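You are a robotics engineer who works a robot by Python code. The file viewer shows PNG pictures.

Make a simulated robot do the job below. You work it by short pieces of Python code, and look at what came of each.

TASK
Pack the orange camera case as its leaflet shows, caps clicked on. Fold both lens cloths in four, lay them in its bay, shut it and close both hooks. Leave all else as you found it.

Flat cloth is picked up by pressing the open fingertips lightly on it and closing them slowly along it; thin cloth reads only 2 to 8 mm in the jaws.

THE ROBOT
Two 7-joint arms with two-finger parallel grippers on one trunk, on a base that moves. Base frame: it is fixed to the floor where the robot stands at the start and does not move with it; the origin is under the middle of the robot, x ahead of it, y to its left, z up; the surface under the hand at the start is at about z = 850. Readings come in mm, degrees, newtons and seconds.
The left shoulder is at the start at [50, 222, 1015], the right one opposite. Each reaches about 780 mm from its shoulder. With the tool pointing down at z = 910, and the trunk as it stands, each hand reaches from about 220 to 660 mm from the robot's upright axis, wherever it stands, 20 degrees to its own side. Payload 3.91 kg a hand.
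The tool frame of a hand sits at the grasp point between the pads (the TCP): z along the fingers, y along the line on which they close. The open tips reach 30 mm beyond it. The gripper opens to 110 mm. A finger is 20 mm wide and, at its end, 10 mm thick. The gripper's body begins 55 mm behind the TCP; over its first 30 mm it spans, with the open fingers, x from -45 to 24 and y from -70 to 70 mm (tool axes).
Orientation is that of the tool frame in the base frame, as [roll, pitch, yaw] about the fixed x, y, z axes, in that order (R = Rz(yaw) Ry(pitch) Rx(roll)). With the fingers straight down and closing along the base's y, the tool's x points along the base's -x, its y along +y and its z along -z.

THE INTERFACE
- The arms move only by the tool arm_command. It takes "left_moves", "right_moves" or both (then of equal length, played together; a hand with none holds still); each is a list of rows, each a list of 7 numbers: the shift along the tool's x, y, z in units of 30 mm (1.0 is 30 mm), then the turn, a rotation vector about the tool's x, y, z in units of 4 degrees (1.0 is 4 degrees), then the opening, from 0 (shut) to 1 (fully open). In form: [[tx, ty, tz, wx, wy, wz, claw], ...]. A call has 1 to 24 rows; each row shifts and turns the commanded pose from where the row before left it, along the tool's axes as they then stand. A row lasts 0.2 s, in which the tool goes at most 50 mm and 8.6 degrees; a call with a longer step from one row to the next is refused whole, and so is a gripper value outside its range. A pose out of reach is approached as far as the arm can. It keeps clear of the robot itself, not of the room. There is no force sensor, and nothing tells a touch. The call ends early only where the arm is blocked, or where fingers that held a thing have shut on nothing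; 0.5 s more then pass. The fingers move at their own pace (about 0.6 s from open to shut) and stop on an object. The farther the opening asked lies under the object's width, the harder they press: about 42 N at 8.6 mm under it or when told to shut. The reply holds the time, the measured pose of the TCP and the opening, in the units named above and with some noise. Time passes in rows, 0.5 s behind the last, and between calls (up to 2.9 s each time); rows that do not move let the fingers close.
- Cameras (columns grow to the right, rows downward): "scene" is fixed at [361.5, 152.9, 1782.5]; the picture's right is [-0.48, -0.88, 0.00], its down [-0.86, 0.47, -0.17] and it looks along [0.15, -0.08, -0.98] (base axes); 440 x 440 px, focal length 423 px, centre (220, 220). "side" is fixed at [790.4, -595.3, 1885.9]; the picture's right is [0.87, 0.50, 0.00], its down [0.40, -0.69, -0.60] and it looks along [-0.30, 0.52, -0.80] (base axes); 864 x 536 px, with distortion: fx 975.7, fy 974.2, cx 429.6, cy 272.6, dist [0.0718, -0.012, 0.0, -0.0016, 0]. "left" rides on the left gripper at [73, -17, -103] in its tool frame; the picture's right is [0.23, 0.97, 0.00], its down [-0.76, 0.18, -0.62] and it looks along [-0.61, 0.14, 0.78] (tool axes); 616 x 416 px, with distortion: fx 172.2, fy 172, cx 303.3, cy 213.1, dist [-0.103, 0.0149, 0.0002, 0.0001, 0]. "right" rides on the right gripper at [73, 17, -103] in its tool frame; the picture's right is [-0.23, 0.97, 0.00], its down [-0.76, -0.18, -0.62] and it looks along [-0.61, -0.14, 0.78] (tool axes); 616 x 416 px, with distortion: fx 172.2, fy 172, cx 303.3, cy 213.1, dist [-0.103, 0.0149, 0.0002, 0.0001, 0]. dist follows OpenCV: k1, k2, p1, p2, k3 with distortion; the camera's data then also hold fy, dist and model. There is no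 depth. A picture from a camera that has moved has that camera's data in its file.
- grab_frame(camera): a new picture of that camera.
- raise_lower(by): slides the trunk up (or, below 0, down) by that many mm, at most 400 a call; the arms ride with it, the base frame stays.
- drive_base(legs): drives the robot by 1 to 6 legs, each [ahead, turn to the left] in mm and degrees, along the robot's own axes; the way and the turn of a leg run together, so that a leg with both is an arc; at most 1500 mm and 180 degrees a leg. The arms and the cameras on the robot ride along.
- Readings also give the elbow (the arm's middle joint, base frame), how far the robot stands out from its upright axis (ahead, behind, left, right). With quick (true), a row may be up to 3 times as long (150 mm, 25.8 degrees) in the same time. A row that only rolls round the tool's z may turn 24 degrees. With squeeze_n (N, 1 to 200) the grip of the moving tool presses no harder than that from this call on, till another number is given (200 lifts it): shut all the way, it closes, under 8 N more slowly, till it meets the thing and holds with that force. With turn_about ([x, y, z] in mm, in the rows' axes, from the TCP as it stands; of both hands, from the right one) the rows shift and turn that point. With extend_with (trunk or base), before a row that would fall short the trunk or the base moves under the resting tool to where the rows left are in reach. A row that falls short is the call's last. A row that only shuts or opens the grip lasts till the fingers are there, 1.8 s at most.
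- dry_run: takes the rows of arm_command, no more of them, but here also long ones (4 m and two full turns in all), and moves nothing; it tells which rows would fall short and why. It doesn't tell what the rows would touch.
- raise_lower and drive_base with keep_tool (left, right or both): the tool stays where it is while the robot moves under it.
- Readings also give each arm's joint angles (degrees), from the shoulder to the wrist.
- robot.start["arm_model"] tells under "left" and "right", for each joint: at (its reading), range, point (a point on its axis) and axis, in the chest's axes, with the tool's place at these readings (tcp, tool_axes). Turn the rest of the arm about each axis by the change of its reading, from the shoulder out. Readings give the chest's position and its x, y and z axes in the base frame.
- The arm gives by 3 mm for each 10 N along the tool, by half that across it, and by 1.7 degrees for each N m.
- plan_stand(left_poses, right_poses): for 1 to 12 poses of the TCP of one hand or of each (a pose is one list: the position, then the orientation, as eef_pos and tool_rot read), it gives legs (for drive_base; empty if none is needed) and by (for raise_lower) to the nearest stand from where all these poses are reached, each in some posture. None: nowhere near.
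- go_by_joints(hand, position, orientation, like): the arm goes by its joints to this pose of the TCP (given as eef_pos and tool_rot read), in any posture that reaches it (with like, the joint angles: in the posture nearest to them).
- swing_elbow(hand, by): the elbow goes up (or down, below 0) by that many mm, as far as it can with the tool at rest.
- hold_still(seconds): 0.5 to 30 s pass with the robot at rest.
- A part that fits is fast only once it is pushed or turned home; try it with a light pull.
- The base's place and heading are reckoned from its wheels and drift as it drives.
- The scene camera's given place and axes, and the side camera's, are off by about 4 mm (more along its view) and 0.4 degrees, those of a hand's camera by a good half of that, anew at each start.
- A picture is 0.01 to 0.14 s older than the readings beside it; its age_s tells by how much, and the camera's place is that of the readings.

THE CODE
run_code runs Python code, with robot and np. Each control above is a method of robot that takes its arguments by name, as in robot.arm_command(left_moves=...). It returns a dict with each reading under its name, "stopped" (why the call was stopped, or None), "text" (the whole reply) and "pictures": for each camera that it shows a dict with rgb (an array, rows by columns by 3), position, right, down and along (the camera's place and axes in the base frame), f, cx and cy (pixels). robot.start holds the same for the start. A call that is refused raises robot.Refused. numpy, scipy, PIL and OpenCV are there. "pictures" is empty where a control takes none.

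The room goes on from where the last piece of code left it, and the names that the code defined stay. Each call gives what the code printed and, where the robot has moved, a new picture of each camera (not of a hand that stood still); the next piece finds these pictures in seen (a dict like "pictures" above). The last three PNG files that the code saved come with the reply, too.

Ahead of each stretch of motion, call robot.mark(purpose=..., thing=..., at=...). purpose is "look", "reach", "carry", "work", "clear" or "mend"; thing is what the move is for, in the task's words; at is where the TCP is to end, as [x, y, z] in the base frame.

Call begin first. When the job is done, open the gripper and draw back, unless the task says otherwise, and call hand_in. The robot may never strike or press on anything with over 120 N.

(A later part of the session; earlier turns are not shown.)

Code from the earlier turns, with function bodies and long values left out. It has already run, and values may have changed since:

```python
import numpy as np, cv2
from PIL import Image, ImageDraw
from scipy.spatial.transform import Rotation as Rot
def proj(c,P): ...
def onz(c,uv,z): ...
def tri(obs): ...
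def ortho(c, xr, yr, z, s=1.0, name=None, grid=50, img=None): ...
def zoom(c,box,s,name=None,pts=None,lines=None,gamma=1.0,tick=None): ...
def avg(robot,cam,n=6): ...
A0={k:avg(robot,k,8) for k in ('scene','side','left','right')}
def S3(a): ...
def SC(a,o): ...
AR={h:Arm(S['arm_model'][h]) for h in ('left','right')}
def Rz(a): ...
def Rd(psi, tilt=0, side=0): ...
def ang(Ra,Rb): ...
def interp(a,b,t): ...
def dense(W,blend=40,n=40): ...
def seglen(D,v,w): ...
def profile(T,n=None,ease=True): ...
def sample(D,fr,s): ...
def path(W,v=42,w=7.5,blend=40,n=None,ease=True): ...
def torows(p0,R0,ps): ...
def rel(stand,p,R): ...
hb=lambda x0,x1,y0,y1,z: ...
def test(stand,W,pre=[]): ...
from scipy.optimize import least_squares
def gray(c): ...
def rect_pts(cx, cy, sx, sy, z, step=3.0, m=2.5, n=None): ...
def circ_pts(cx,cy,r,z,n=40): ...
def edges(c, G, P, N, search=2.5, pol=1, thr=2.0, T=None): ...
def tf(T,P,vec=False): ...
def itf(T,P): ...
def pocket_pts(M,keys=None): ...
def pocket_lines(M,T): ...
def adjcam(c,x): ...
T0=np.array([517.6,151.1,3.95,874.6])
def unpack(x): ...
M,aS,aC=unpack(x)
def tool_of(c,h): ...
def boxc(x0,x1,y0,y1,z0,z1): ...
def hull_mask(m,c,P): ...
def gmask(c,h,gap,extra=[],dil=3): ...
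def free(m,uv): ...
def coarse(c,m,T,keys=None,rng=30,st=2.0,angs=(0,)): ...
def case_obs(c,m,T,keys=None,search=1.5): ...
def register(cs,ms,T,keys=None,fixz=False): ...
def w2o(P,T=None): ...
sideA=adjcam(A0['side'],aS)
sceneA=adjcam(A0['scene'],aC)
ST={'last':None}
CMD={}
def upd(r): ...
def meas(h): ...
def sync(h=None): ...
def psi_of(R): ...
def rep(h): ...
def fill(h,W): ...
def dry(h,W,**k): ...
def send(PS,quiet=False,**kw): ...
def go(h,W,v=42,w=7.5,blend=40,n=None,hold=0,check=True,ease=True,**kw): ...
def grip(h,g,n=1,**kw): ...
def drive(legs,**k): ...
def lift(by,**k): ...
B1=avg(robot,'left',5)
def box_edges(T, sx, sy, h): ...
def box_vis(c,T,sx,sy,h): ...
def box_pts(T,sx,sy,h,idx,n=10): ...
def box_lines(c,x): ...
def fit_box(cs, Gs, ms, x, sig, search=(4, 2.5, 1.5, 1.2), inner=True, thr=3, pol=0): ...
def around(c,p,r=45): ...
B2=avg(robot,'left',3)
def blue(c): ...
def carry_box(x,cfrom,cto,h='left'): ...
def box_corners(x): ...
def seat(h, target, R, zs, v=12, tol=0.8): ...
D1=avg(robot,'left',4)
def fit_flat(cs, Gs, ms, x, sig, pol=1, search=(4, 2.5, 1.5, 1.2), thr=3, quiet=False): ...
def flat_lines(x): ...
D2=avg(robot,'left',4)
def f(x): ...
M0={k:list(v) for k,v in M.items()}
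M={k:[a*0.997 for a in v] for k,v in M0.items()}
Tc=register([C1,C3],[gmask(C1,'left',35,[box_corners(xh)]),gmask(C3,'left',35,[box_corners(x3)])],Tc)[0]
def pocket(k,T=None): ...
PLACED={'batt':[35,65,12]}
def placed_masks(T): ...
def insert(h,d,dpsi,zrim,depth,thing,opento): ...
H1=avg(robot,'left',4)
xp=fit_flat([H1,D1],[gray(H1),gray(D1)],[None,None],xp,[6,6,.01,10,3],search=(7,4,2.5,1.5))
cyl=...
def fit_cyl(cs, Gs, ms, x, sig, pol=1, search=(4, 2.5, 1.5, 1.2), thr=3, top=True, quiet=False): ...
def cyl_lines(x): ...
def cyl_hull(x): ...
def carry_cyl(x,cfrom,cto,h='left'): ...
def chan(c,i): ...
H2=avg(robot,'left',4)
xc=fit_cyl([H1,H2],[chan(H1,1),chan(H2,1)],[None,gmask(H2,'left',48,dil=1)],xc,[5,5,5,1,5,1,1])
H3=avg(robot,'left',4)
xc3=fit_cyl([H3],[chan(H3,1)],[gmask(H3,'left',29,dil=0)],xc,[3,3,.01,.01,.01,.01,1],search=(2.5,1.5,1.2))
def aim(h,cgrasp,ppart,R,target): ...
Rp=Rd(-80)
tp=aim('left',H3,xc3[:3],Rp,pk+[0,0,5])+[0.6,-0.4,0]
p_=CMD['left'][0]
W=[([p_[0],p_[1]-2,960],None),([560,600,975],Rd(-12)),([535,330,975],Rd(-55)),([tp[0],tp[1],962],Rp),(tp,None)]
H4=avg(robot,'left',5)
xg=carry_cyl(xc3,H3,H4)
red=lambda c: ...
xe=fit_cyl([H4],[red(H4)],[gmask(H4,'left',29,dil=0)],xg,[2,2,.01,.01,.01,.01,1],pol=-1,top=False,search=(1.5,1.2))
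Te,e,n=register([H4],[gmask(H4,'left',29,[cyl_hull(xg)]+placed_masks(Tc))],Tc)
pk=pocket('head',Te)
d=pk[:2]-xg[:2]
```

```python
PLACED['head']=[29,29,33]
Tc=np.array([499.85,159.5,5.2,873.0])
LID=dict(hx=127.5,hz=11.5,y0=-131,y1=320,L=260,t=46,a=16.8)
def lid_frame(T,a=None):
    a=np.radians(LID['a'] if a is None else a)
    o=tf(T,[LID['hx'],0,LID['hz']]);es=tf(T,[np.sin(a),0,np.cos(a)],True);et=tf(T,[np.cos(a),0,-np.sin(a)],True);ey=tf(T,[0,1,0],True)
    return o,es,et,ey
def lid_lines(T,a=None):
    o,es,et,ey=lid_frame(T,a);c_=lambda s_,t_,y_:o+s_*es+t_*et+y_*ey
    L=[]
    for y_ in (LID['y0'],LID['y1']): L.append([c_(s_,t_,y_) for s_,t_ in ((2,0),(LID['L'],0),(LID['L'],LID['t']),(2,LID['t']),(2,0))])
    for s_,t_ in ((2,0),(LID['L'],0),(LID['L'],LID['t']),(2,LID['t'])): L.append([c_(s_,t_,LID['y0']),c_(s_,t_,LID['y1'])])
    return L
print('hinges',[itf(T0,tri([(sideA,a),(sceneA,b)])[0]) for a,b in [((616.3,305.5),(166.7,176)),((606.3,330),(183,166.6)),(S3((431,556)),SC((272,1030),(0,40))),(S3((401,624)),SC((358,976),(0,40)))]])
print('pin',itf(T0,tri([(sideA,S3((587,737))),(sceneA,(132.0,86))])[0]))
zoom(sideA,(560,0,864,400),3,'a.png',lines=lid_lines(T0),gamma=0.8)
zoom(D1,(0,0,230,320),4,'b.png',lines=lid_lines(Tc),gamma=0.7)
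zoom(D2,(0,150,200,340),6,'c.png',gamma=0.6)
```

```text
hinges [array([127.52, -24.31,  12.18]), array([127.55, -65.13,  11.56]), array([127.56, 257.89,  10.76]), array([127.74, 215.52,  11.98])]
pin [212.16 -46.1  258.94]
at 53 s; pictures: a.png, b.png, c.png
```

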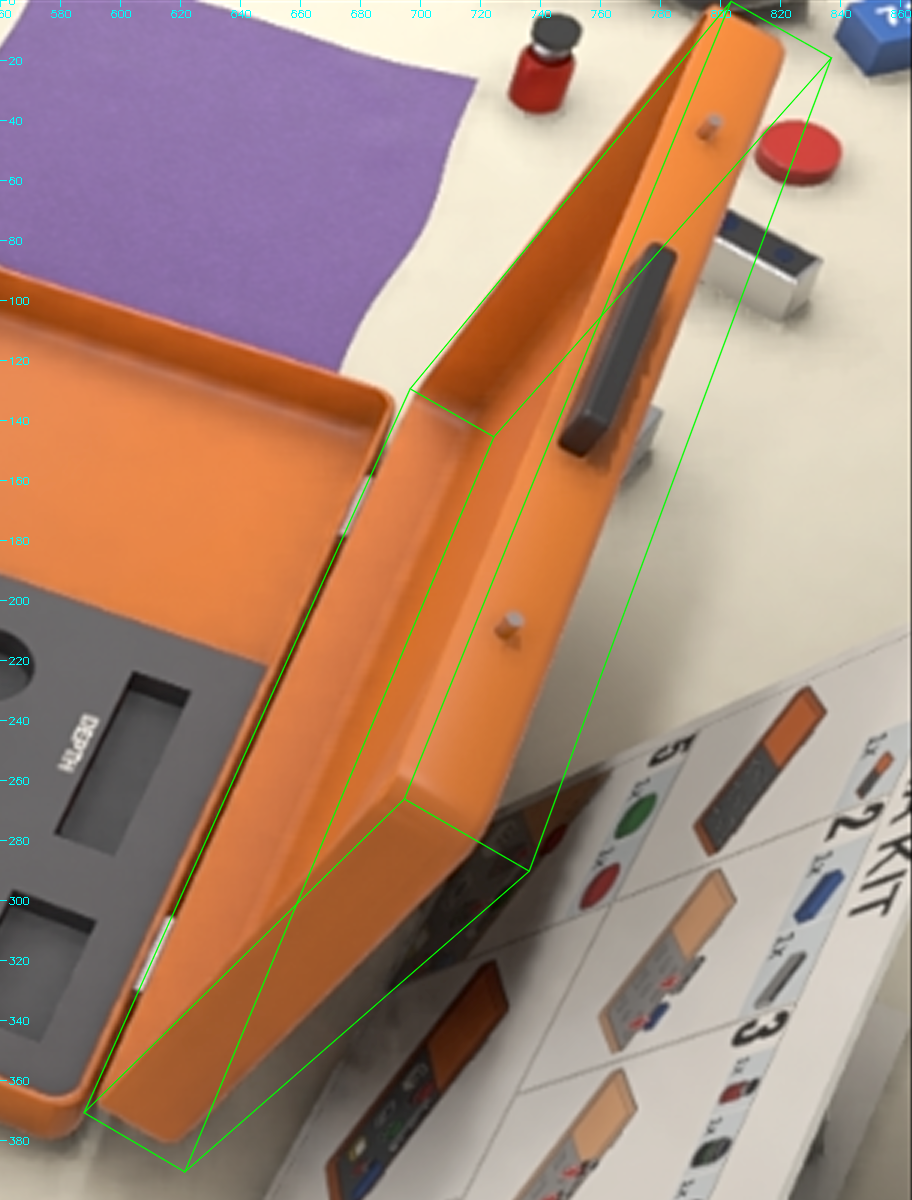

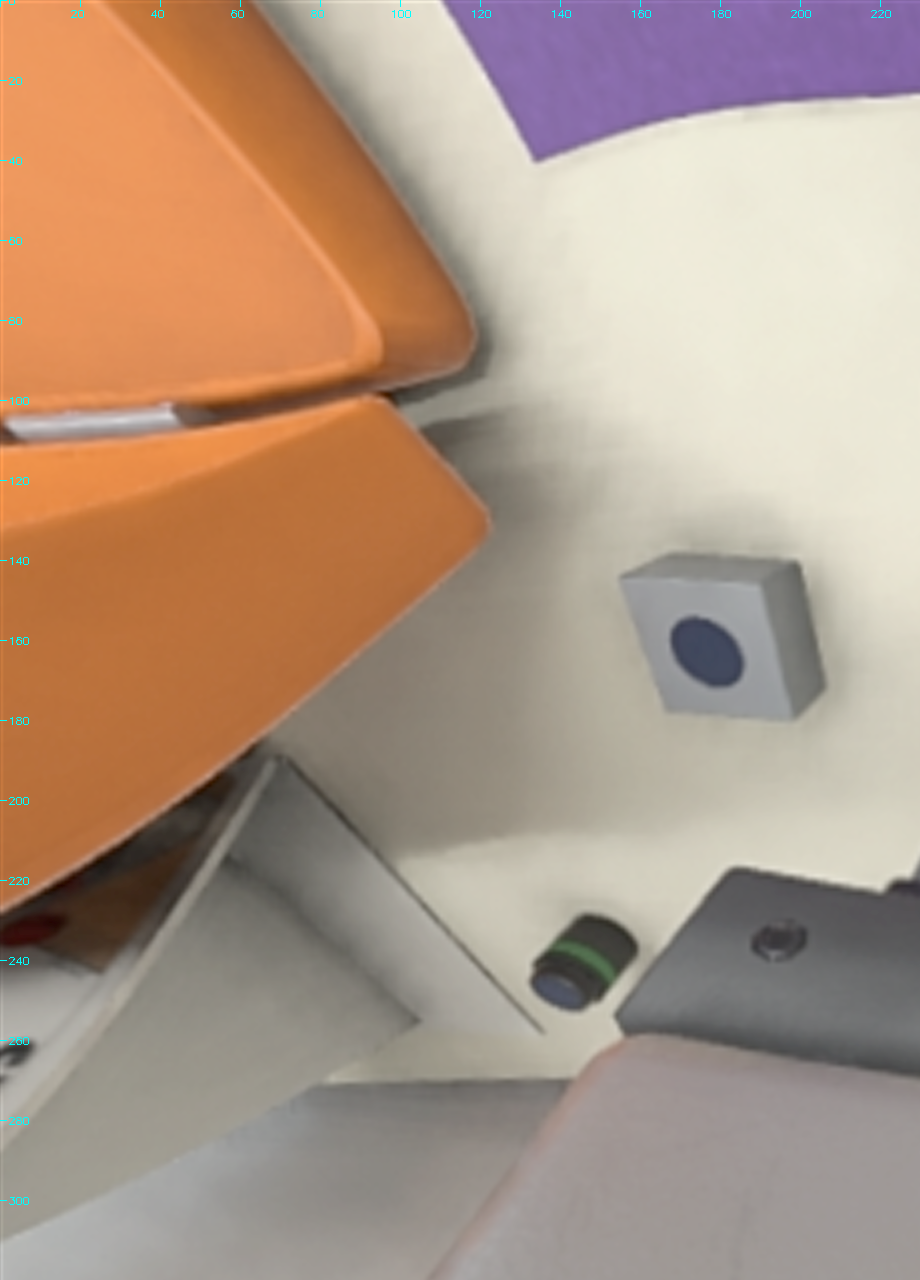

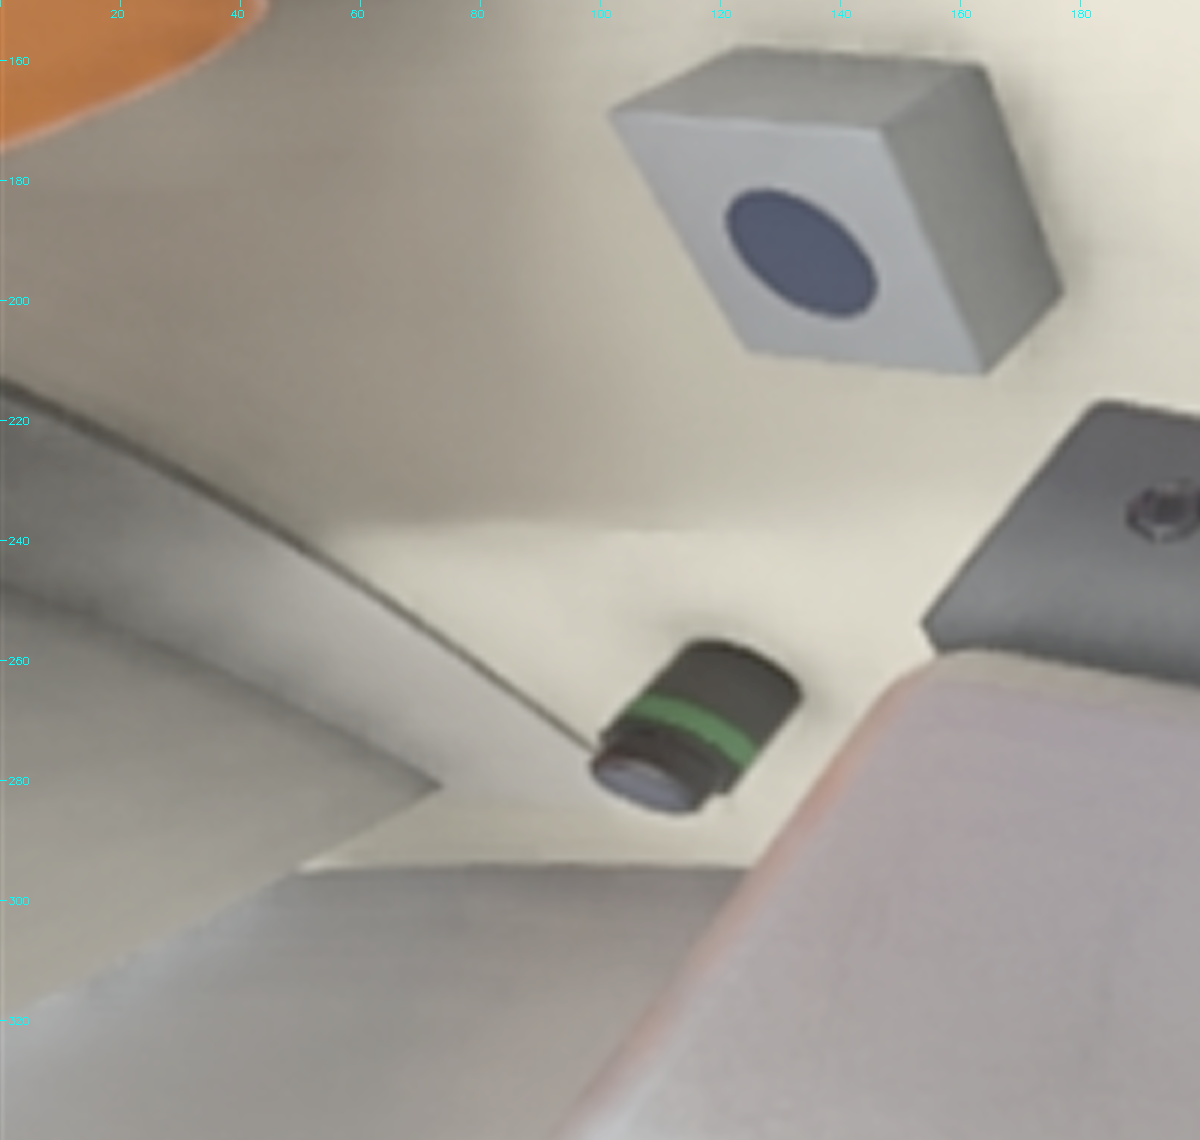

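```python
LID.update(t=35,y0=-128,y1=321,a=16.5)
x8=fit_cyl([D1,D2,H1],[gray(D1),gray(D2),gray(H1)],[None]*3,[825,385,849.7,16.3,884,14,22],[10,10,.3,.3,8,2,1],search=(5,4,2.5,1.5))
x50=fit_cyl([B1,B2,D1],[gray(B1),gray(B2),gray(D1)],[None]*3,[815,861,849.7,20.3,888,18,25],[10,10,.3,.3,8,2,1],search=(5,4,2.5,1.5))
xw=fit_box([D1,D2,H1],[gray(D1),gray(D2),gray(H1)],[None]*3,[678,534,-10,874,45,45,24],[10,10,15,5,.3,.3,5],inner=False,pol=1,search=(6,4,2.5,1.5))
ims=[zoom(D2,(85,245,145,295),7,lines=cyl_lines(x8),gamma=.7),zoom(B2,(150,165,230,231.67),5.25,lines=cyl_lines(x50),gamma=.7),zoom(D2,(95,145,185,220),14/3,lines=box_lines(D2,xw),gamma=.7)]
Image.fromarray(np.hstack([i[:349,:419] for i in ims])).save('a.png')
print('stand plate',onz(D1,(70,189),851),onz(D1,(135.5,258),851))
print('table back',onz(D1,(100,270.3),850),onz(D1,(140,270),850),onz(D1,(400,251),850))
print('leaflet top-left',tri([(sceneA,(18,57.5)),(A0['side'],(864,210))]))
# leaflet plane from points seen in both fixed cameras
for a,b in [((89.5,51.5),(847,290)),((142,29),(812,343)),((191.5,6.5),(777,422)),((260.5,96.5),(578,531))]:
    p_,e=tri([(sceneA,a),(sideA,b)]);print(w2o(p_,Tc),e)
```

```text
cyl [824.7  384.79 848.66  16.35 885.03  12.77  22.  ] med px 0.15 n 180
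cyl [816.31 862.   848.3   20.65 891.75  17.31  25.  ] med px 0.26 n 172
box [678.61 532.27  -8.45 871.56  45.19  45.09  25.45] med px 0.11 n 180
stand plate [714.07 291.36 851.  ] [900.45 290.29 851.  ]
table back [962.16 122.45 850.  ] [951.66 264.39 850.  ] [885.5 880.4 850. ]
leaflet top-left (array([ 866.96,  251.63, 1099.63]), [28.399066138543, 28.39906613854298])
[ 855.34  168.13 1055.2 ] [3.7839156382271817, 3.783915638227114]
[ 841.01   65.27 1075.22] [0.09983680091835612, 0.09983680091825634]
[ 840.42  -36.47 1074.26] [0.10643115824227208, 0.10643115824227135]
[ 711.23 -132.79  854.21] [1.8916241098536026, 1.8916241098536801]
at 53 s; pictures: a.png
```

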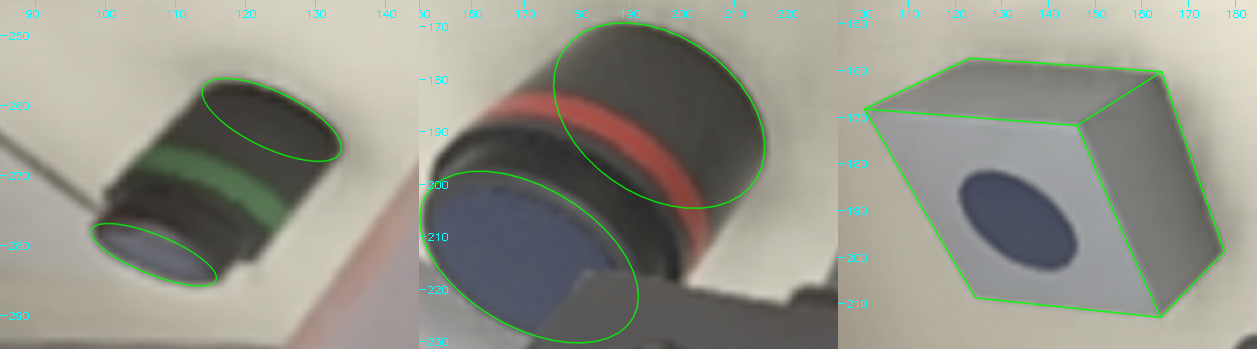

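```python
col = r'''
def chest_of(r=None):
    r=r or ST['last'];return np.array(r['chest position']),np.array(r['chest axes']).T
def chest_at(x,y,th,z): return np.array([x,y,z],float),Rz(th)
HANDS=[]
for y in np.linspace(-55,55,5):
    for x in (-10,10):
        for z in (-72,-95): HANDS.append([x,y,z,19])
HANDS+=[[-32,0,-68,19],[-32,0,-88,19],[0,0,-120,42],[0,0,-150,42],[45,0,-118,12]]
def hand_spheres(h,gap):
    o=list(HANDS)+[[78,-17 if h=='left' else 17,-108,22]]
    for sg in (-1,1):
        for z in np.linspace(-50,24,8):
            for x in (-4,4): o.append([x,sg*(gap/2+(5 if z>5 else 8)),z,6 if z>5 else 9])
    return np.array(o,float)
def arm_spheres(h,q,ch,gap=50):
    P,R,pts,axs=AR[h].fk(q,True);c,Rc=ch;S=[]
    sh,el,wr=pts[1],pts[3],pts[5]
    for t in np.linspace(0.2,0.85,5): S.append([*(sh+(el-sh)*t),52])
    for k in (-1,1): S.append([*(el+k*18*axs[3]),55])
    for t in np.linspace(0.15,0.9,7): S.append([*(el+(wr-el)*t),44])
    for k in (-1,1): S.append([*(wr+k*16*axs[5]),42])
    H=hand_spheres(h,gap);S=np.vstack([S,np.c_[H[:,:3]@R.T+P,H[:,3]]])
    S[:,:3]=S[:,:3]@Rc.T+c;return S
def sd_box(P,o,ax,lo,hi):
    q=(P-o)@np.array(ax).T;d=np.maximum(np.array(lo)-q,q-np.array(hi))
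    return np.linalg.norm(np.maximum(d,0),axis=1)+np.minimum(d.max(1),0)
def obstacles(T,a=None):
    o,es,et,ey=lid_frame(T,a);ax=[es,et,ey];L,t,y0,y1=LID['L'],LID['t'],LID['y0'],LID['y1']
    O={'lid plate':(o,ax,[0,t-5,y0],[L,t,y1]),'lid left':(o,ax,[0,0,y1-5],[L,t,y1]),'lid right':(o,ax,[0,0,y0],[L,t,y0+5]),'lid front':(o,ax,[L-5,0,y0],[L+12,t,y1]),'handle':(o,ax,[L,3,45],[L+24,22,147])}
    f=lambda p:tf(T,itf(TREF,p));g=lambda v:tf(T,np.array(v,float)@Rz(TREF[2]),True)
    O['leaflet']=(f([713,0,853]),[g([.5,0,.866]),g([.866,0,-.5]),g([0,1,0])],[0,0,-137],[330,6,292])
    O['strut']=(f([800,0,850]),[g([1,0,0]),g([0,1,0]),g([0,0,1])],[0,-100,0],[100,255,170])
    O['wall']=(f([945,385,850]),[tf(T,[1,0,0],True),tf(T,[0,1,0],True),[0,0,1]],[0,-2000,-900],[300,2000,2000])
    return O
TREF=np.array([499.85,159.5,5.2,873.0])
def clearance(S,O):
    best=(1e9,None,None)
    for k,b in O.items():
        d=sd_box(S[:,:3],*b)-S[:,3];i=int(np.argmin(d))
        if d[i]<best[0]:best=(round(float(d[i]),1),k,i)
    return best
def ik_sw(h,P,R,ch,sw,qseed=None):
    # analytic-ish: all solutions for a swivel angle sw (deg, 0 = elbow up, + = outward)
    A=AR[h];c,Rc=ch;P=Rc.T@(np.array(P)-c);R=Rc.T@R
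    sh=A.pt[1];wr=P-190*R[:,2];d=np.linalg.norm(wr-sh);l1,l2=298.3,288.7
    if d>l1+l2-1.5 or d<190: return None
    u=(wr-sh)/d;a=(l1*l1-l2*l2+d*d)/(2*d);b=np.sqrt(l1*l1-a*a)
    up=np.array([0,0,1.])-u[2]*u;up/=np.linalg.norm(up);out=np.cross(up,u)*(1 if h=='left' else -1)
    el=sh+a*u+b*(np.cos(np.radians(sw))*up+np.sin(np.radians(sw))*out)
    q=np.array(qseed if qseed is not None else ST['last'][h+'_joint angles'],float)
    for k in range(60):
        p,r,pts,axs=A.fk(q,True)
        e=np.r_[P-p,200*Rot.from_matrix(R@r.T).as_rotvec(),el-pts[3]]
        if np.linalg.norm(e)<0.7:break
        Je=np.cross(axs,pts[3]-pts).T;Je[:,3:]=0
        J=np.vstack([np.cross(axs,p-pts).T,200*axs.T,Je])
        dq=np.degrees(np.linalg.solve(J.T@J+30*np.eye(7),J.T@e));m=np.abs(dq).max()
        q=q+dq*min(1,20/m)
    if np.linalg.norm(e)>3: return None
    q=(q+180)%360-180
    return q
def margin(h,q): return float(np.minimum(q-AR[h].rng[:,0],AR[h].rng[:,1]-q).min())
def swivel(h,q):
    P,R,pts,axs=AR[h].fk(q,True);sh,el,wr=pts[1],pts[3],pts[5];u=(wr-sh)/np.linalg.norm(wr-sh)
    up=np.array([0,0,1.])-u[2]*u;up/=np.linalg.norm(up);out=np.cross(up,u)*(1 if h=='left' else -1)
    return float(np.degrees(np.arctan2((el-sh)@out,(el-sh)@up)))
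def tilt_grasp(xy,ztip,psi,tilt,back=4):
    # TCP such that the lowest fingertip corner is at height ztip, `back` mm beyond the axis xy
    R=Rd(psi,tilt);c=np.array([10*np.sign(tilt),0,30]);f=np.array([np.cos(np.radians(psi)),np.sin(np.radians(psi)),0])
    return np.array([xy[0],xy[1],ztip])+back*f*np.sign(tilt)-R@c,R
'''
open('col.py','w').write(col);exec(col)
O=obstacles(Tc)
print('now swivel',swivel('left',ST['last']['left_joint angles']),clearance(arm_spheres('left',ST['last']['left_joint angles'],chest_of()),O))
for q in ([72,114,-71,45,93,-97,33],[80,116,-76,93,95,-94,16],[80,46,-74,86,82,-99,7],[88,144,-94,113,90,-85,34]): print(swivel('left',q),clearance(arm_spheres('left',q,chest_of()),O))
import time;t0=time.time()
def search(ch,xy,psis,tilts,sws,zt=864):
    out=[]
    for ps in psis:
        for tl in tilts:
            P,R=tilt_grasp(xy,zt,ps,tl);seed=[80,90,-80,60,90,-80,0]
            for sw in sws:
                q=ik_sw('left',P,R,ch,sw,seed)
                if q is None: continue
                seed=q;Sx=arm_spheres('left',q,ch)
                out.append((clearance(Sx,O),ps,tl,sw,round(margin('left',q)),np.round(q).astype(int),round((Sx[:-32,2]-Sx[:-32,3]).min()-850)))
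    out.sort(key=lambda o:-o[0][0] if o[4]>2 and o[6]>10 else 1e3);return out
for o in search(chest_of(),x8[:2],range(-100,-50,10),range(30,65,5),(45,70,90))[:14]: print(o)
print(time.time()-t0)
```

```text
now swivel 101.59766788925438 (81.3, 'lid right', 32)
89.5469985978146 (123.3, 'wall', 17)
90.37001100214033 (113.2, 'lid plate', 17)
101.1361762763822 (28.8, 'lid left', 6)
85.71338882571975 (211.7, 'lid left', 16)
((51.8, 'wall', 32), -80, 55, 90, 27, array([ 42,  76, -49,  57, 137, -51, -73]), 16)
((50.7, 'lid plate', 11), -80, 50, 90, 33, array([ 51,  76, -56,  57, 131, -53, -67]), 29)
((48.3, 'lid plate', 12), -70, 55, 90, 37, array([ 24,  79, -31,  69, 127, -38, -57]), 15)
((47.3, 'lid left', 11), -80, 50, 70, 9, array([  92,   77, -114,   57,  155,  -47,  -77]), 29)
((45.8, 'lid left', 12), -70, 55, 70, 7, array([  95,   83, -118,   69,  157,  -31,  -73]), 15)
((39.6, 'lid left', 11), -80, 45, 90, 39, array([ 59,  75, -64,  57, 125, -55, -62]), 41)
((39.0, 'lid left', 12), -70, 50, 90, 44, array([ 36,  79, -42,  68, 120, -42, -50]), 29)
((38.5, 'wall', 35), -90, 45, 90, 33, array([ 68,  70, -72,  44, 131, -66, -76]), 41)
((37.8, 'wall', 35), -90, 50, 70, 6, array([  84,   71, -107,   43,  158,  -62,  -88]), 29)
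((37.8, 'wall', 35), -90, 50, 90, 28, array([ 63,  70, -68,  43, 136, -66, -81]), 29)
((37.2, 'wall', 35), -90, 55, 90, 22, array([ 58,  70, -64,  41, 142, -66, -86]), 15)
((36.1, 'lid left', 10), -90, 45, 70, 12, array([  89,   70, -110,   44,  152,  -62,  -83]), 41)
((36.1, 'lid left', 11), -80, 45, 70, 16, array([  96,   75, -118,   57,  148,  -48,  -70]), 41)
((36.1, 'lid left', 12), -70, 50, 70, 17, array([ 102,   81, -124,   68,  147,  -34,  -63]), 29)
0.20117402076721191
at 53 s; pictures: none, as the robot has not moved
```

```python
def checkpath(h,W,sws=(75,90,105),ch=None,O_=None,start=None,verbose=False,**k):
    Wf=fill(h,W)
    if start is not None: Wf[0]=start
    ps=path(Wf,n=40,ease=False,**k);ch=ch or chest_of();O_=O_ or O
    for sw in sws:
        q=None;worst=((1e9,),0);low=1e9;mg=1e9;miss=0
        for i,(p,R,g) in enumerate(ps):
            q2=ik_sw(h,p,R,ch,sw,q)
            if q2 is None: miss+=1;continue
            q=q2;Sx=arm_spheres(h,q,ch,min(g,110));c_=clearance(Sx,O_)
            if c_[0]<worst[0][0]: worst=(c_,i,p.round())
            low=min(low,(Sx[:-32,2]-Sx[:-32,3]).min()-850);mg=min(mg,margin(h,q))
            if verbose: print(i,p.round(),c_,q.round())
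        print('sw',sw,worst,'lowest %.0f'%low,'joint margin %.0f'%mg,'miss',miss)
P8,R8=tilt_grasp(x8[:2],864,-80,48,back=2);print(P8)
p_=CMD['left'][0]
pre8=P8+np.array([-7,42,42])
W8=[([p_[0],p_[1]+3,970],None),([535,330,985],Rd(-55)),([570,600,985],Rd(-30,10)),([720,650,975],Rd(-45,30),60),([810,560,955],Rd(-72,45)),(pre8,R8,60)]
checkpath('left',W8+[(P8,R8)],blend=60);dry('left',W8+[(P8,R8)],blend=60)
```

```text
[822.33 398.19 891.51]
sw 75 ((35.5, 'lid left', 72), 16, array([554., 477., 985.])) lowest 34 joint margin -113 miss 0
sw 90 ((35.4, 'lid left', 72), 16, array([554., 477., 985.])) lowest 34 joint margin -78 miss 0
sw 105 ((30.6, 'lid left', 6), 7, array([527., 244., 980.])) lowest 34 joint margin -12 miss 0
dry: every row is in reach
at 53 s; pictures: scene, side
```

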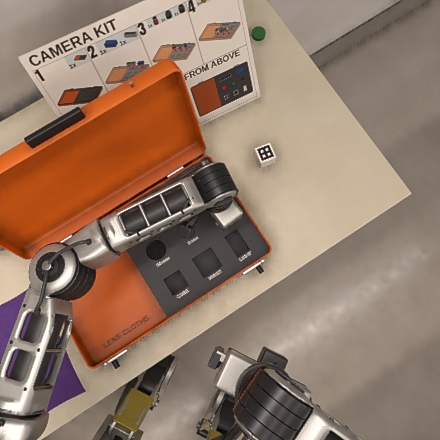

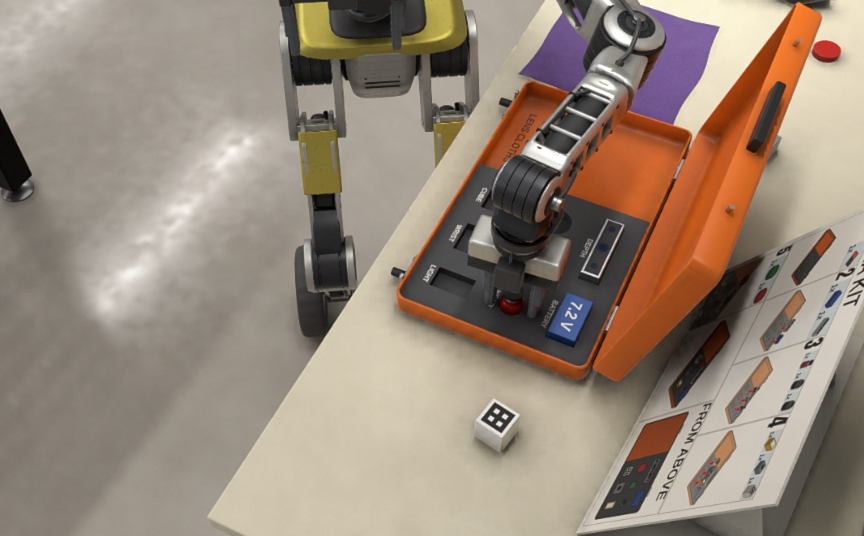

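```python
robot.mark(purpose='reach',thing='8 mm lens',at=[float(v) for v in P8])
go('left',W8[:-1],blend=60,v=44)
q=ST['last']['left_joint angles'];sw=swivel('left',q);print('swivel',sw,clearance(arm_spheres('left',q,chest_of()),O))
L0=avg(robot,'left',3)
if 70<sw<115:
    go('left',W8[-1:],v=35)
    q=ST['last']['left_joint angles'];print('swivel',swivel('left',q),clearance(arm_spheres('left',q,chest_of()),O))
    L1=avg(robot,'left',4)
    x8b=fit_cyl([L0,L1,D2],[gray(L0),gray(L1),gray(D2)],[gmask(L0,'left',60,dil=1),gmask(L1,'left',60,dil=1),None],x8,[5,5,2,.3,3,2,1],search=(4,2.5,1.5),top=False)
    zoom(L1,around(L1,[825,385,865],60),7,'a.png',lines=cyl_lines(x8b),gamma=.7)
```

```text
left t 58.2 pos [809.9 559.9 955.4] d [-0.1 -0.1  0.4] dang 0.18 psi -71.9 gap 59.7 q [ 108  101 -107   67  125  -64  -61] elbow [ 491.  768. 1092.] chest z 1108.4 
swivel 92.70543321276335 (55.9, 'wall', 32)
left t 59.6 pos [814.5 440.2 934.2] d [-0.83  0.01  0.69] dang 0.23 psi -80.0 gap 59.7 q [ 102   85 -113   63  141  -54  -68] elbow [ 535.  707. 1109.] chest z 1108.4 
swivel 79.5370038455425 (55.0, 'wall', 32)
cyl [826.91 381.97 849.89  16.39 885.03  12.77  22.  ] med px 0.15 n 95
at 60 s; pictures: scene, left, side, a.png
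```

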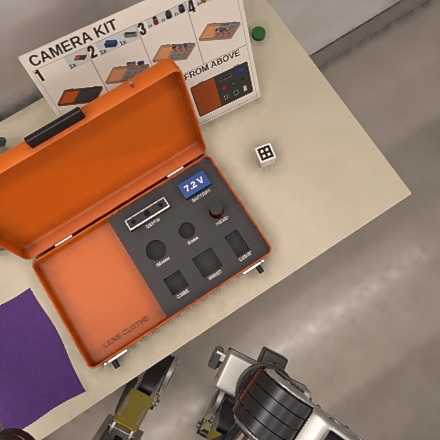

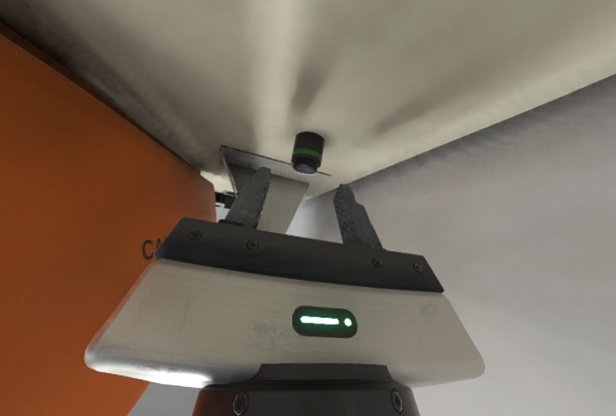

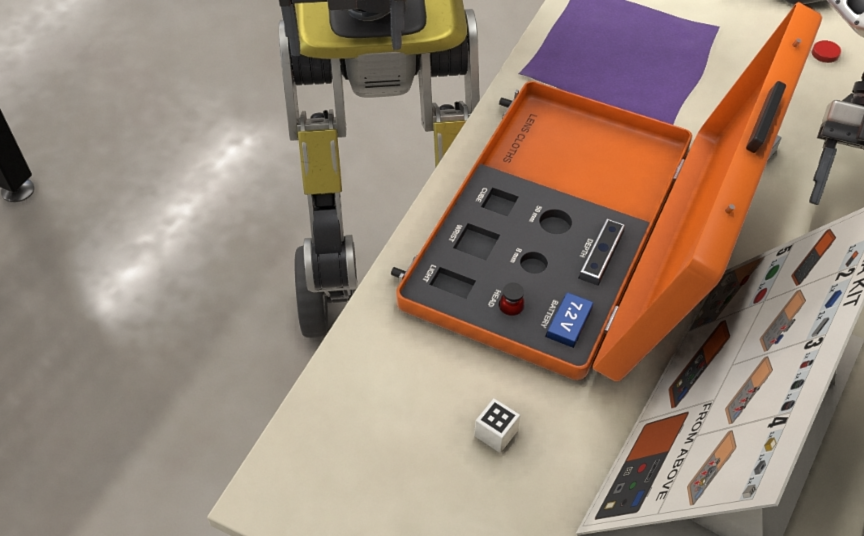

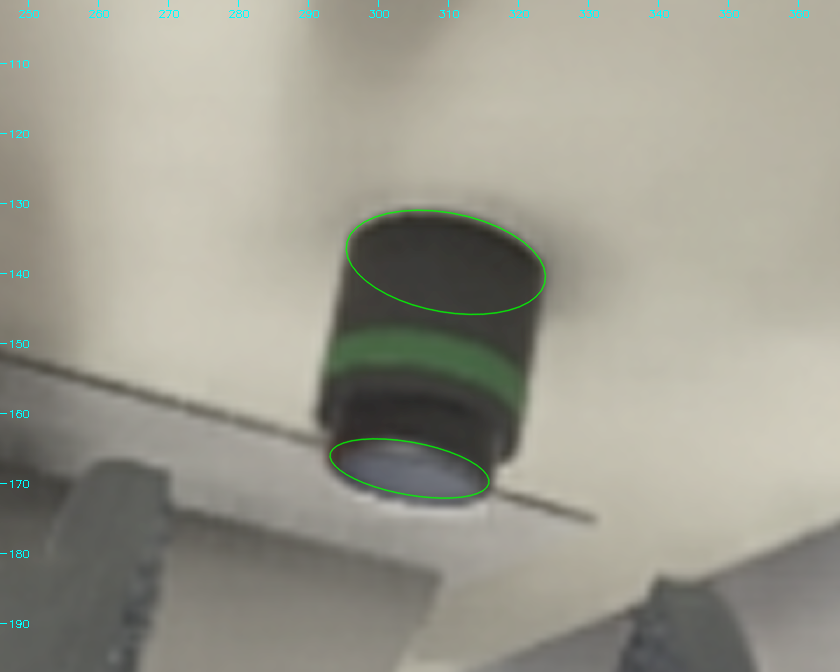

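```python
P8,R8=tilt_grasp([826.8,382.2],864,-80,48,back=3)
go('left',[(P8,R8,54)],v=22)
L2=avg(robot,'left',4)
x8c=fit_cyl([L1,L2],[gray(L1),gray(L2)],[gmask(L1,'left',60,dil=1),gmask(L2,'left',54,dil=1)],np.r_[x8b[:4],886,13,22],[5,5,2,.3,3,2,1],search=(4,2.5,1.5))
p,R=tool_of(L2,'left');print('lens in tool',R.T@(np.array([x8c[0],x8c[1],x8c[2]+16])-p))
zoom(L2,around(L2,[825,385,865],60),7,'a.png',lines=cyl_lines(x8c),gamma=.7)
if np.abs(x8c[:2]-[826.8,382.2]).max()<2.5:
    grip('left',22)
    L3=avg(robot,'left',4)
    x8d=fit_cyl([L3],[gray(L3)],[gmask(L3,'left',33,dil=0)],x8c,[2,2,.01,.01,.01,.01,1],search=(2.5,1.5))
    zoom(L3,around(L3,[825,385,865],60),7,'b.png',lines=cyl_lines(x8d),gamma=.7)
```

```text
left t 61.2 pos [824.4 394.6 892.1] d [-0.21 -0.01  0.59] dang 0.10 psi -80.1 gap 53.7 q [  91   76 -112   56  150  -48  -74] elbow [ 555.  663. 1099.] chest z 1104.2 
cyl [827.4  380.64 849.21  16.51 886.31  12.63  22.  ] med px 0.14 n 110
lens in tool [10.34  0.98 28.94]
left t 61.8 pos [824.3 394.7 891.9] d [-0.31  0.09  0.39] dang 0.10 psi -80.1 gap 32.4 q [  91   76 -112   56  150  -48  -74] elbow [ 555.  663. 1099.] chest z 1104.2 
cyl [826.81 381.01 849.21  16.51 886.31  12.63  22.  ] med px 0.32 n 44
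at 62 s; pictures: scene, left, side, a.png, b.png
```

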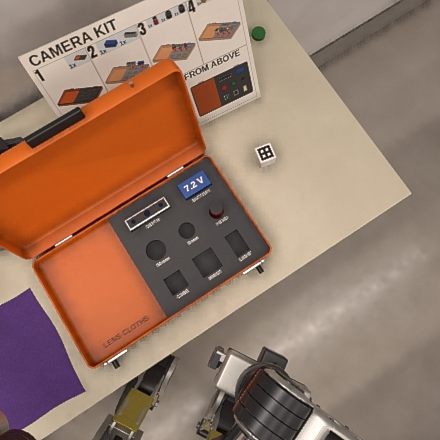

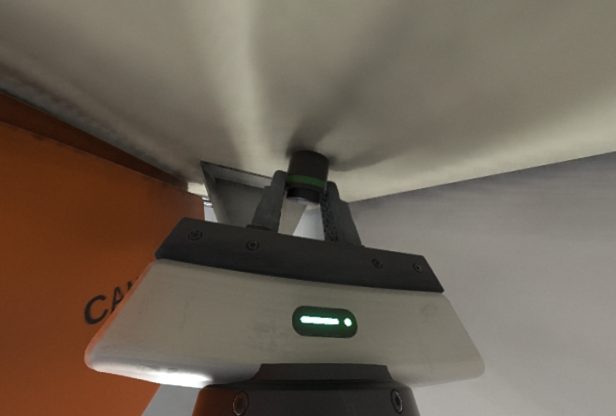

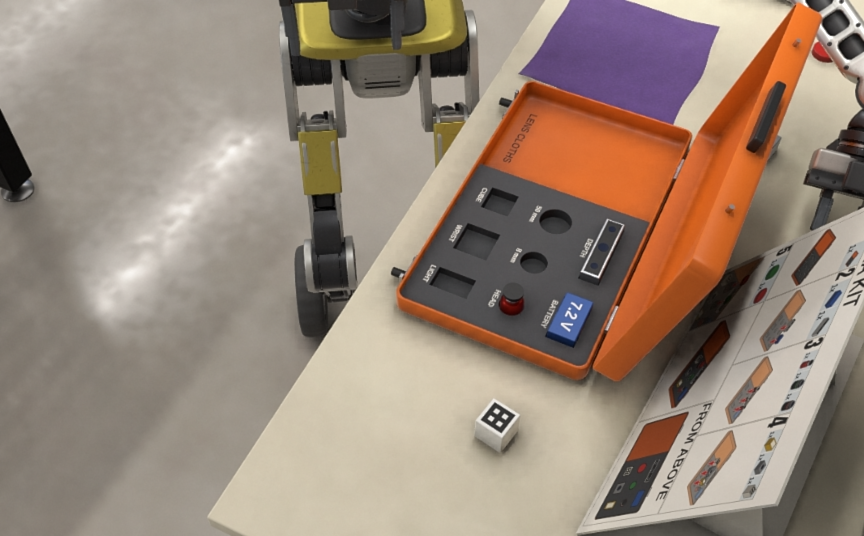

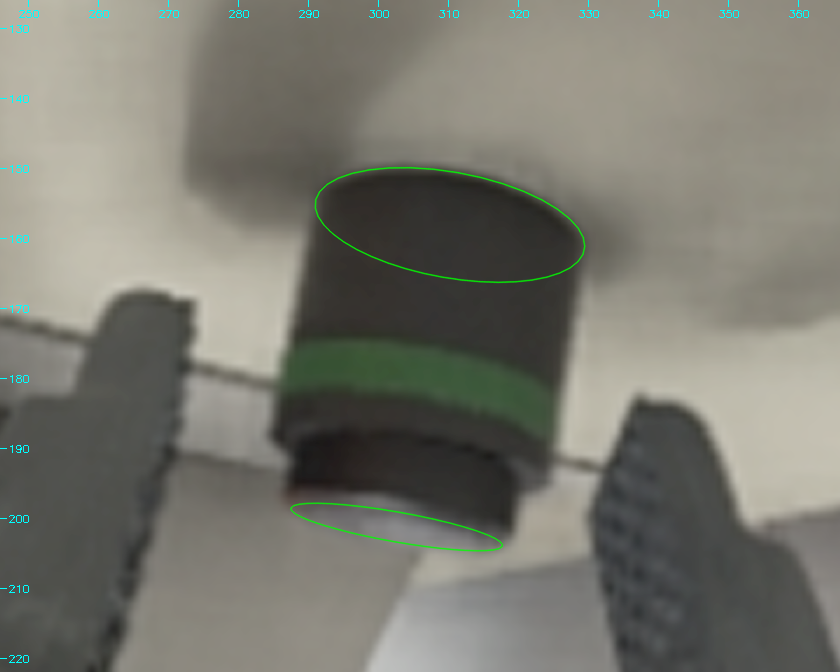

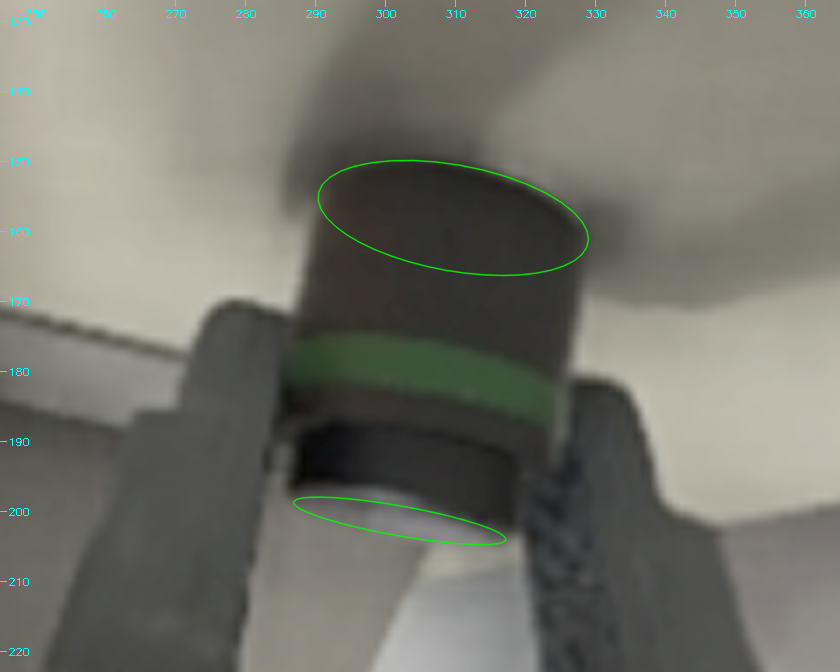

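```python
pk=pocket('l8');Rp=Rd(-80,48)
tp=aim('left',L3,x8d[:3],Rp,pk+[0,0,6])+[0.8,0,0];print(tp)
robot.mark(purpose='carry',thing='8 mm lens',at=[float(tp[0]),float(tp[1]),903.])
p_=CMD['left'][0]
W=[(p_+[-2,8,45],None),([815,575,955],Rd(-75,48)),([720,625,965],Rd(-65,48)),([570,570,975],Rd(-70,48)),([525,380,975],Rd(-78,48)),([tp[0],tp[1]+5,960],Rp),(tp,None)]
checkpath('left',W,blend=50)
if dry('left',W,blend=50):
    go('left',W,blend=50,v=40)
    L4=avg(robot,'left',5);L4s=adjcam(avg(robot,'side',5),aS)
    xg=carry_cyl(x8d,L3,L4)
    zoom(L4,around(L4,xg[:3],70),6,'a.png',lines=cyl_lines(xg)+pocket_lines(M,Tc),gamma=.6)
    o2w=lambda P,T=None:tf(T0,itf(Tc if T is None else T,P))
    xgw=xg.copy();xgw[:3]=o2w(xg[:3]);xgw[4]=xgw[2]+xg[4]-xg[2]
    zoom(L4s,(495,215,575,295),10,'b.png',lines=cyl_lines(xgw)+pocket_lines(M0,T0),gamma=.5)
    zoom(L4s,(495,215,575,295),10,'c.png',gamma=.5)
```

```text
[502.68 177.26 921.8 ]
sw 75 ((35.4, 'lid left', 72), 22, array([558., 521., 975.])) lowest 56 joint margin -105 miss 0
sw 90 ((35.4, 'lid left', 72), 22, array([558., 521., 975.])) lowest 56 joint margin -35 miss 0
sw 105 ((35.4, 'lid left', 72), 22, array([558., 521., 975.])) lowest 56 joint margin -7 miss 0
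dry: every row is in reach
left t 67.1 pos [501.6 177.1 921.7] d [-1.08 -0.16 -0.1 ] dang 0.26 psi -79.8 gap 32.4 q [ 80  61 -90 120  48 -47  47] elbow [ 569.  588. 1077.] chest z 1105.3
at 67 s; pictures: scene, left, side, a.png, b.png, c.png
```

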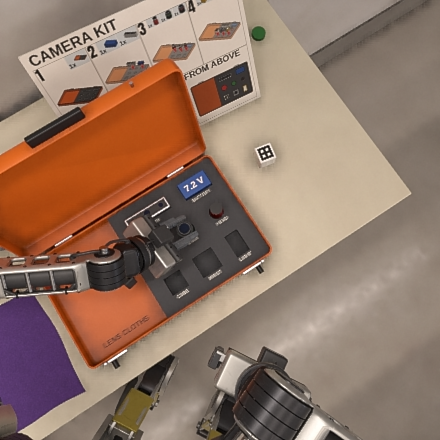

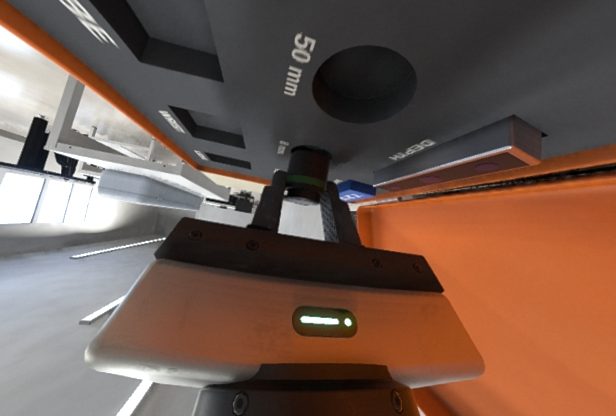

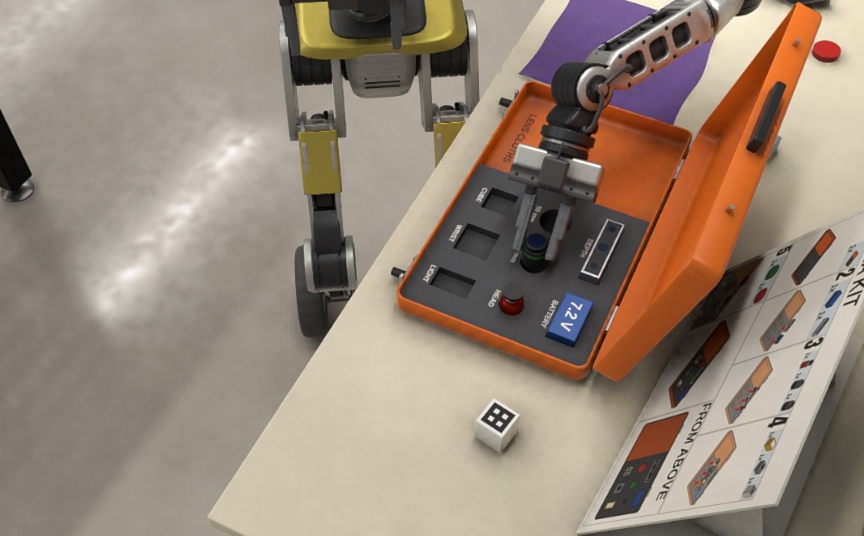

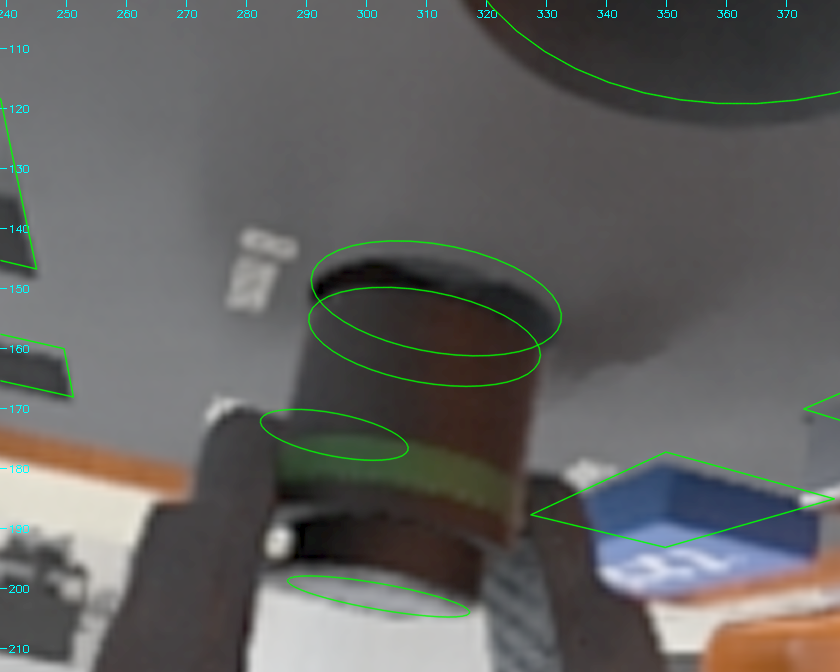

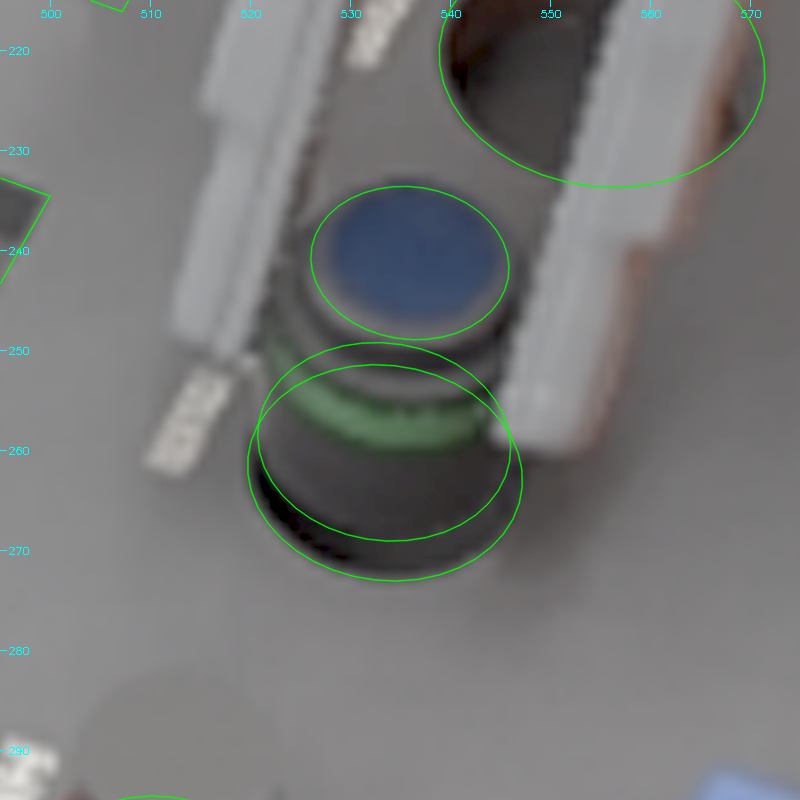

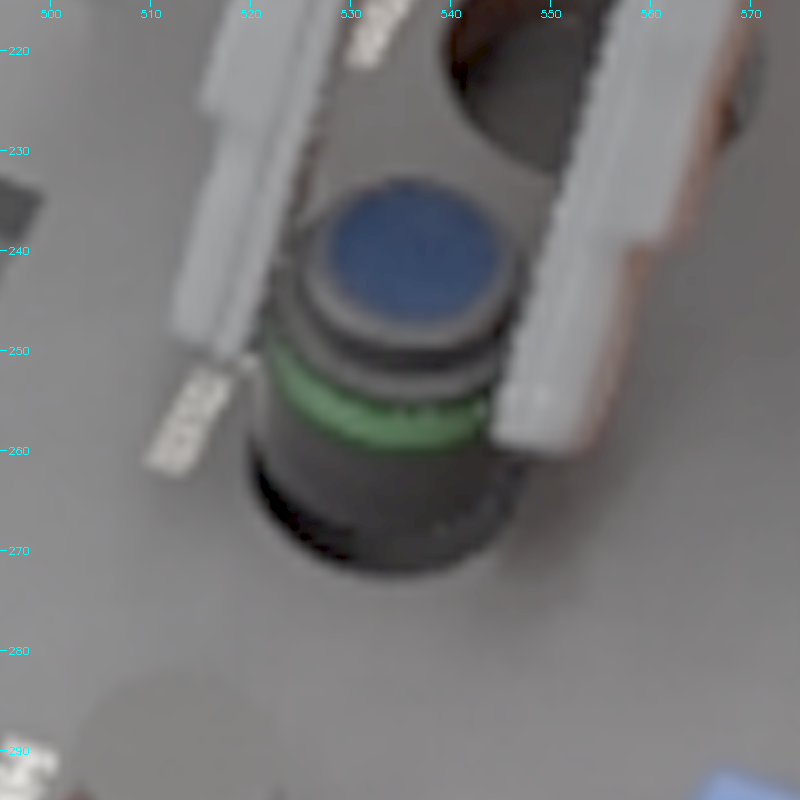

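```python
Te,e,n=register([L4],[gmask(L4,'left',33,[cyl_hull(xg)]+placed_masks(Tc))],Tc+[0,0,0,1.5]);print(Te,e,n,'err',pocket('l8',Te)[:2]-xg[:2],'height',xg[2]-Te[3])
print('by earlier registration',pocket('l8')[:2]-xg[:2])
L4c=adjcam(avg(robot,'scene',5),aC)
xt=fit_flat([L4s,L4c],[blue(L4s),blue(L4c)],[None,None],[xgw[0],xgw[1],0,xgw[4],11],[5,5,.01,5,2],pol=-1,search=(2,1.5,1.2),thr=1)
print('fixed cams: lens top in case frame',itf(T0,[xt[0],xt[1],xt[3]]),'pocket',M0['l8'],'predicted',itf(T0,[xgw[0],xgw[1],xgw[4]]))
zoom(L4,(100,0,500,220),3,'a.png',lines=cyl_lines(xg)+pocket_lines(M,Te),gamma=.6)
zoom(L4c,(160,205,210,255),12,'b.png',lines=flat_lines(xt),gamma=.6)
```

```text
[500.49 157.58   5.2  874.17] 0.10745169563315476 195 err [ 1.41 -2.07] height 4.766785293745329
by earlier registration [ 0.76 -0.15]
flat [521.74 156.78  -0.   917.33  10.61] med px 0.23 n 96
fixed cams: lens top in case frame [ 4.52  5.38 42.73] pocket [5.35, 3.4, 18] predicted [ 4.59  3.61 43.04]
at 67 s; pictures: a.png, b.png
```

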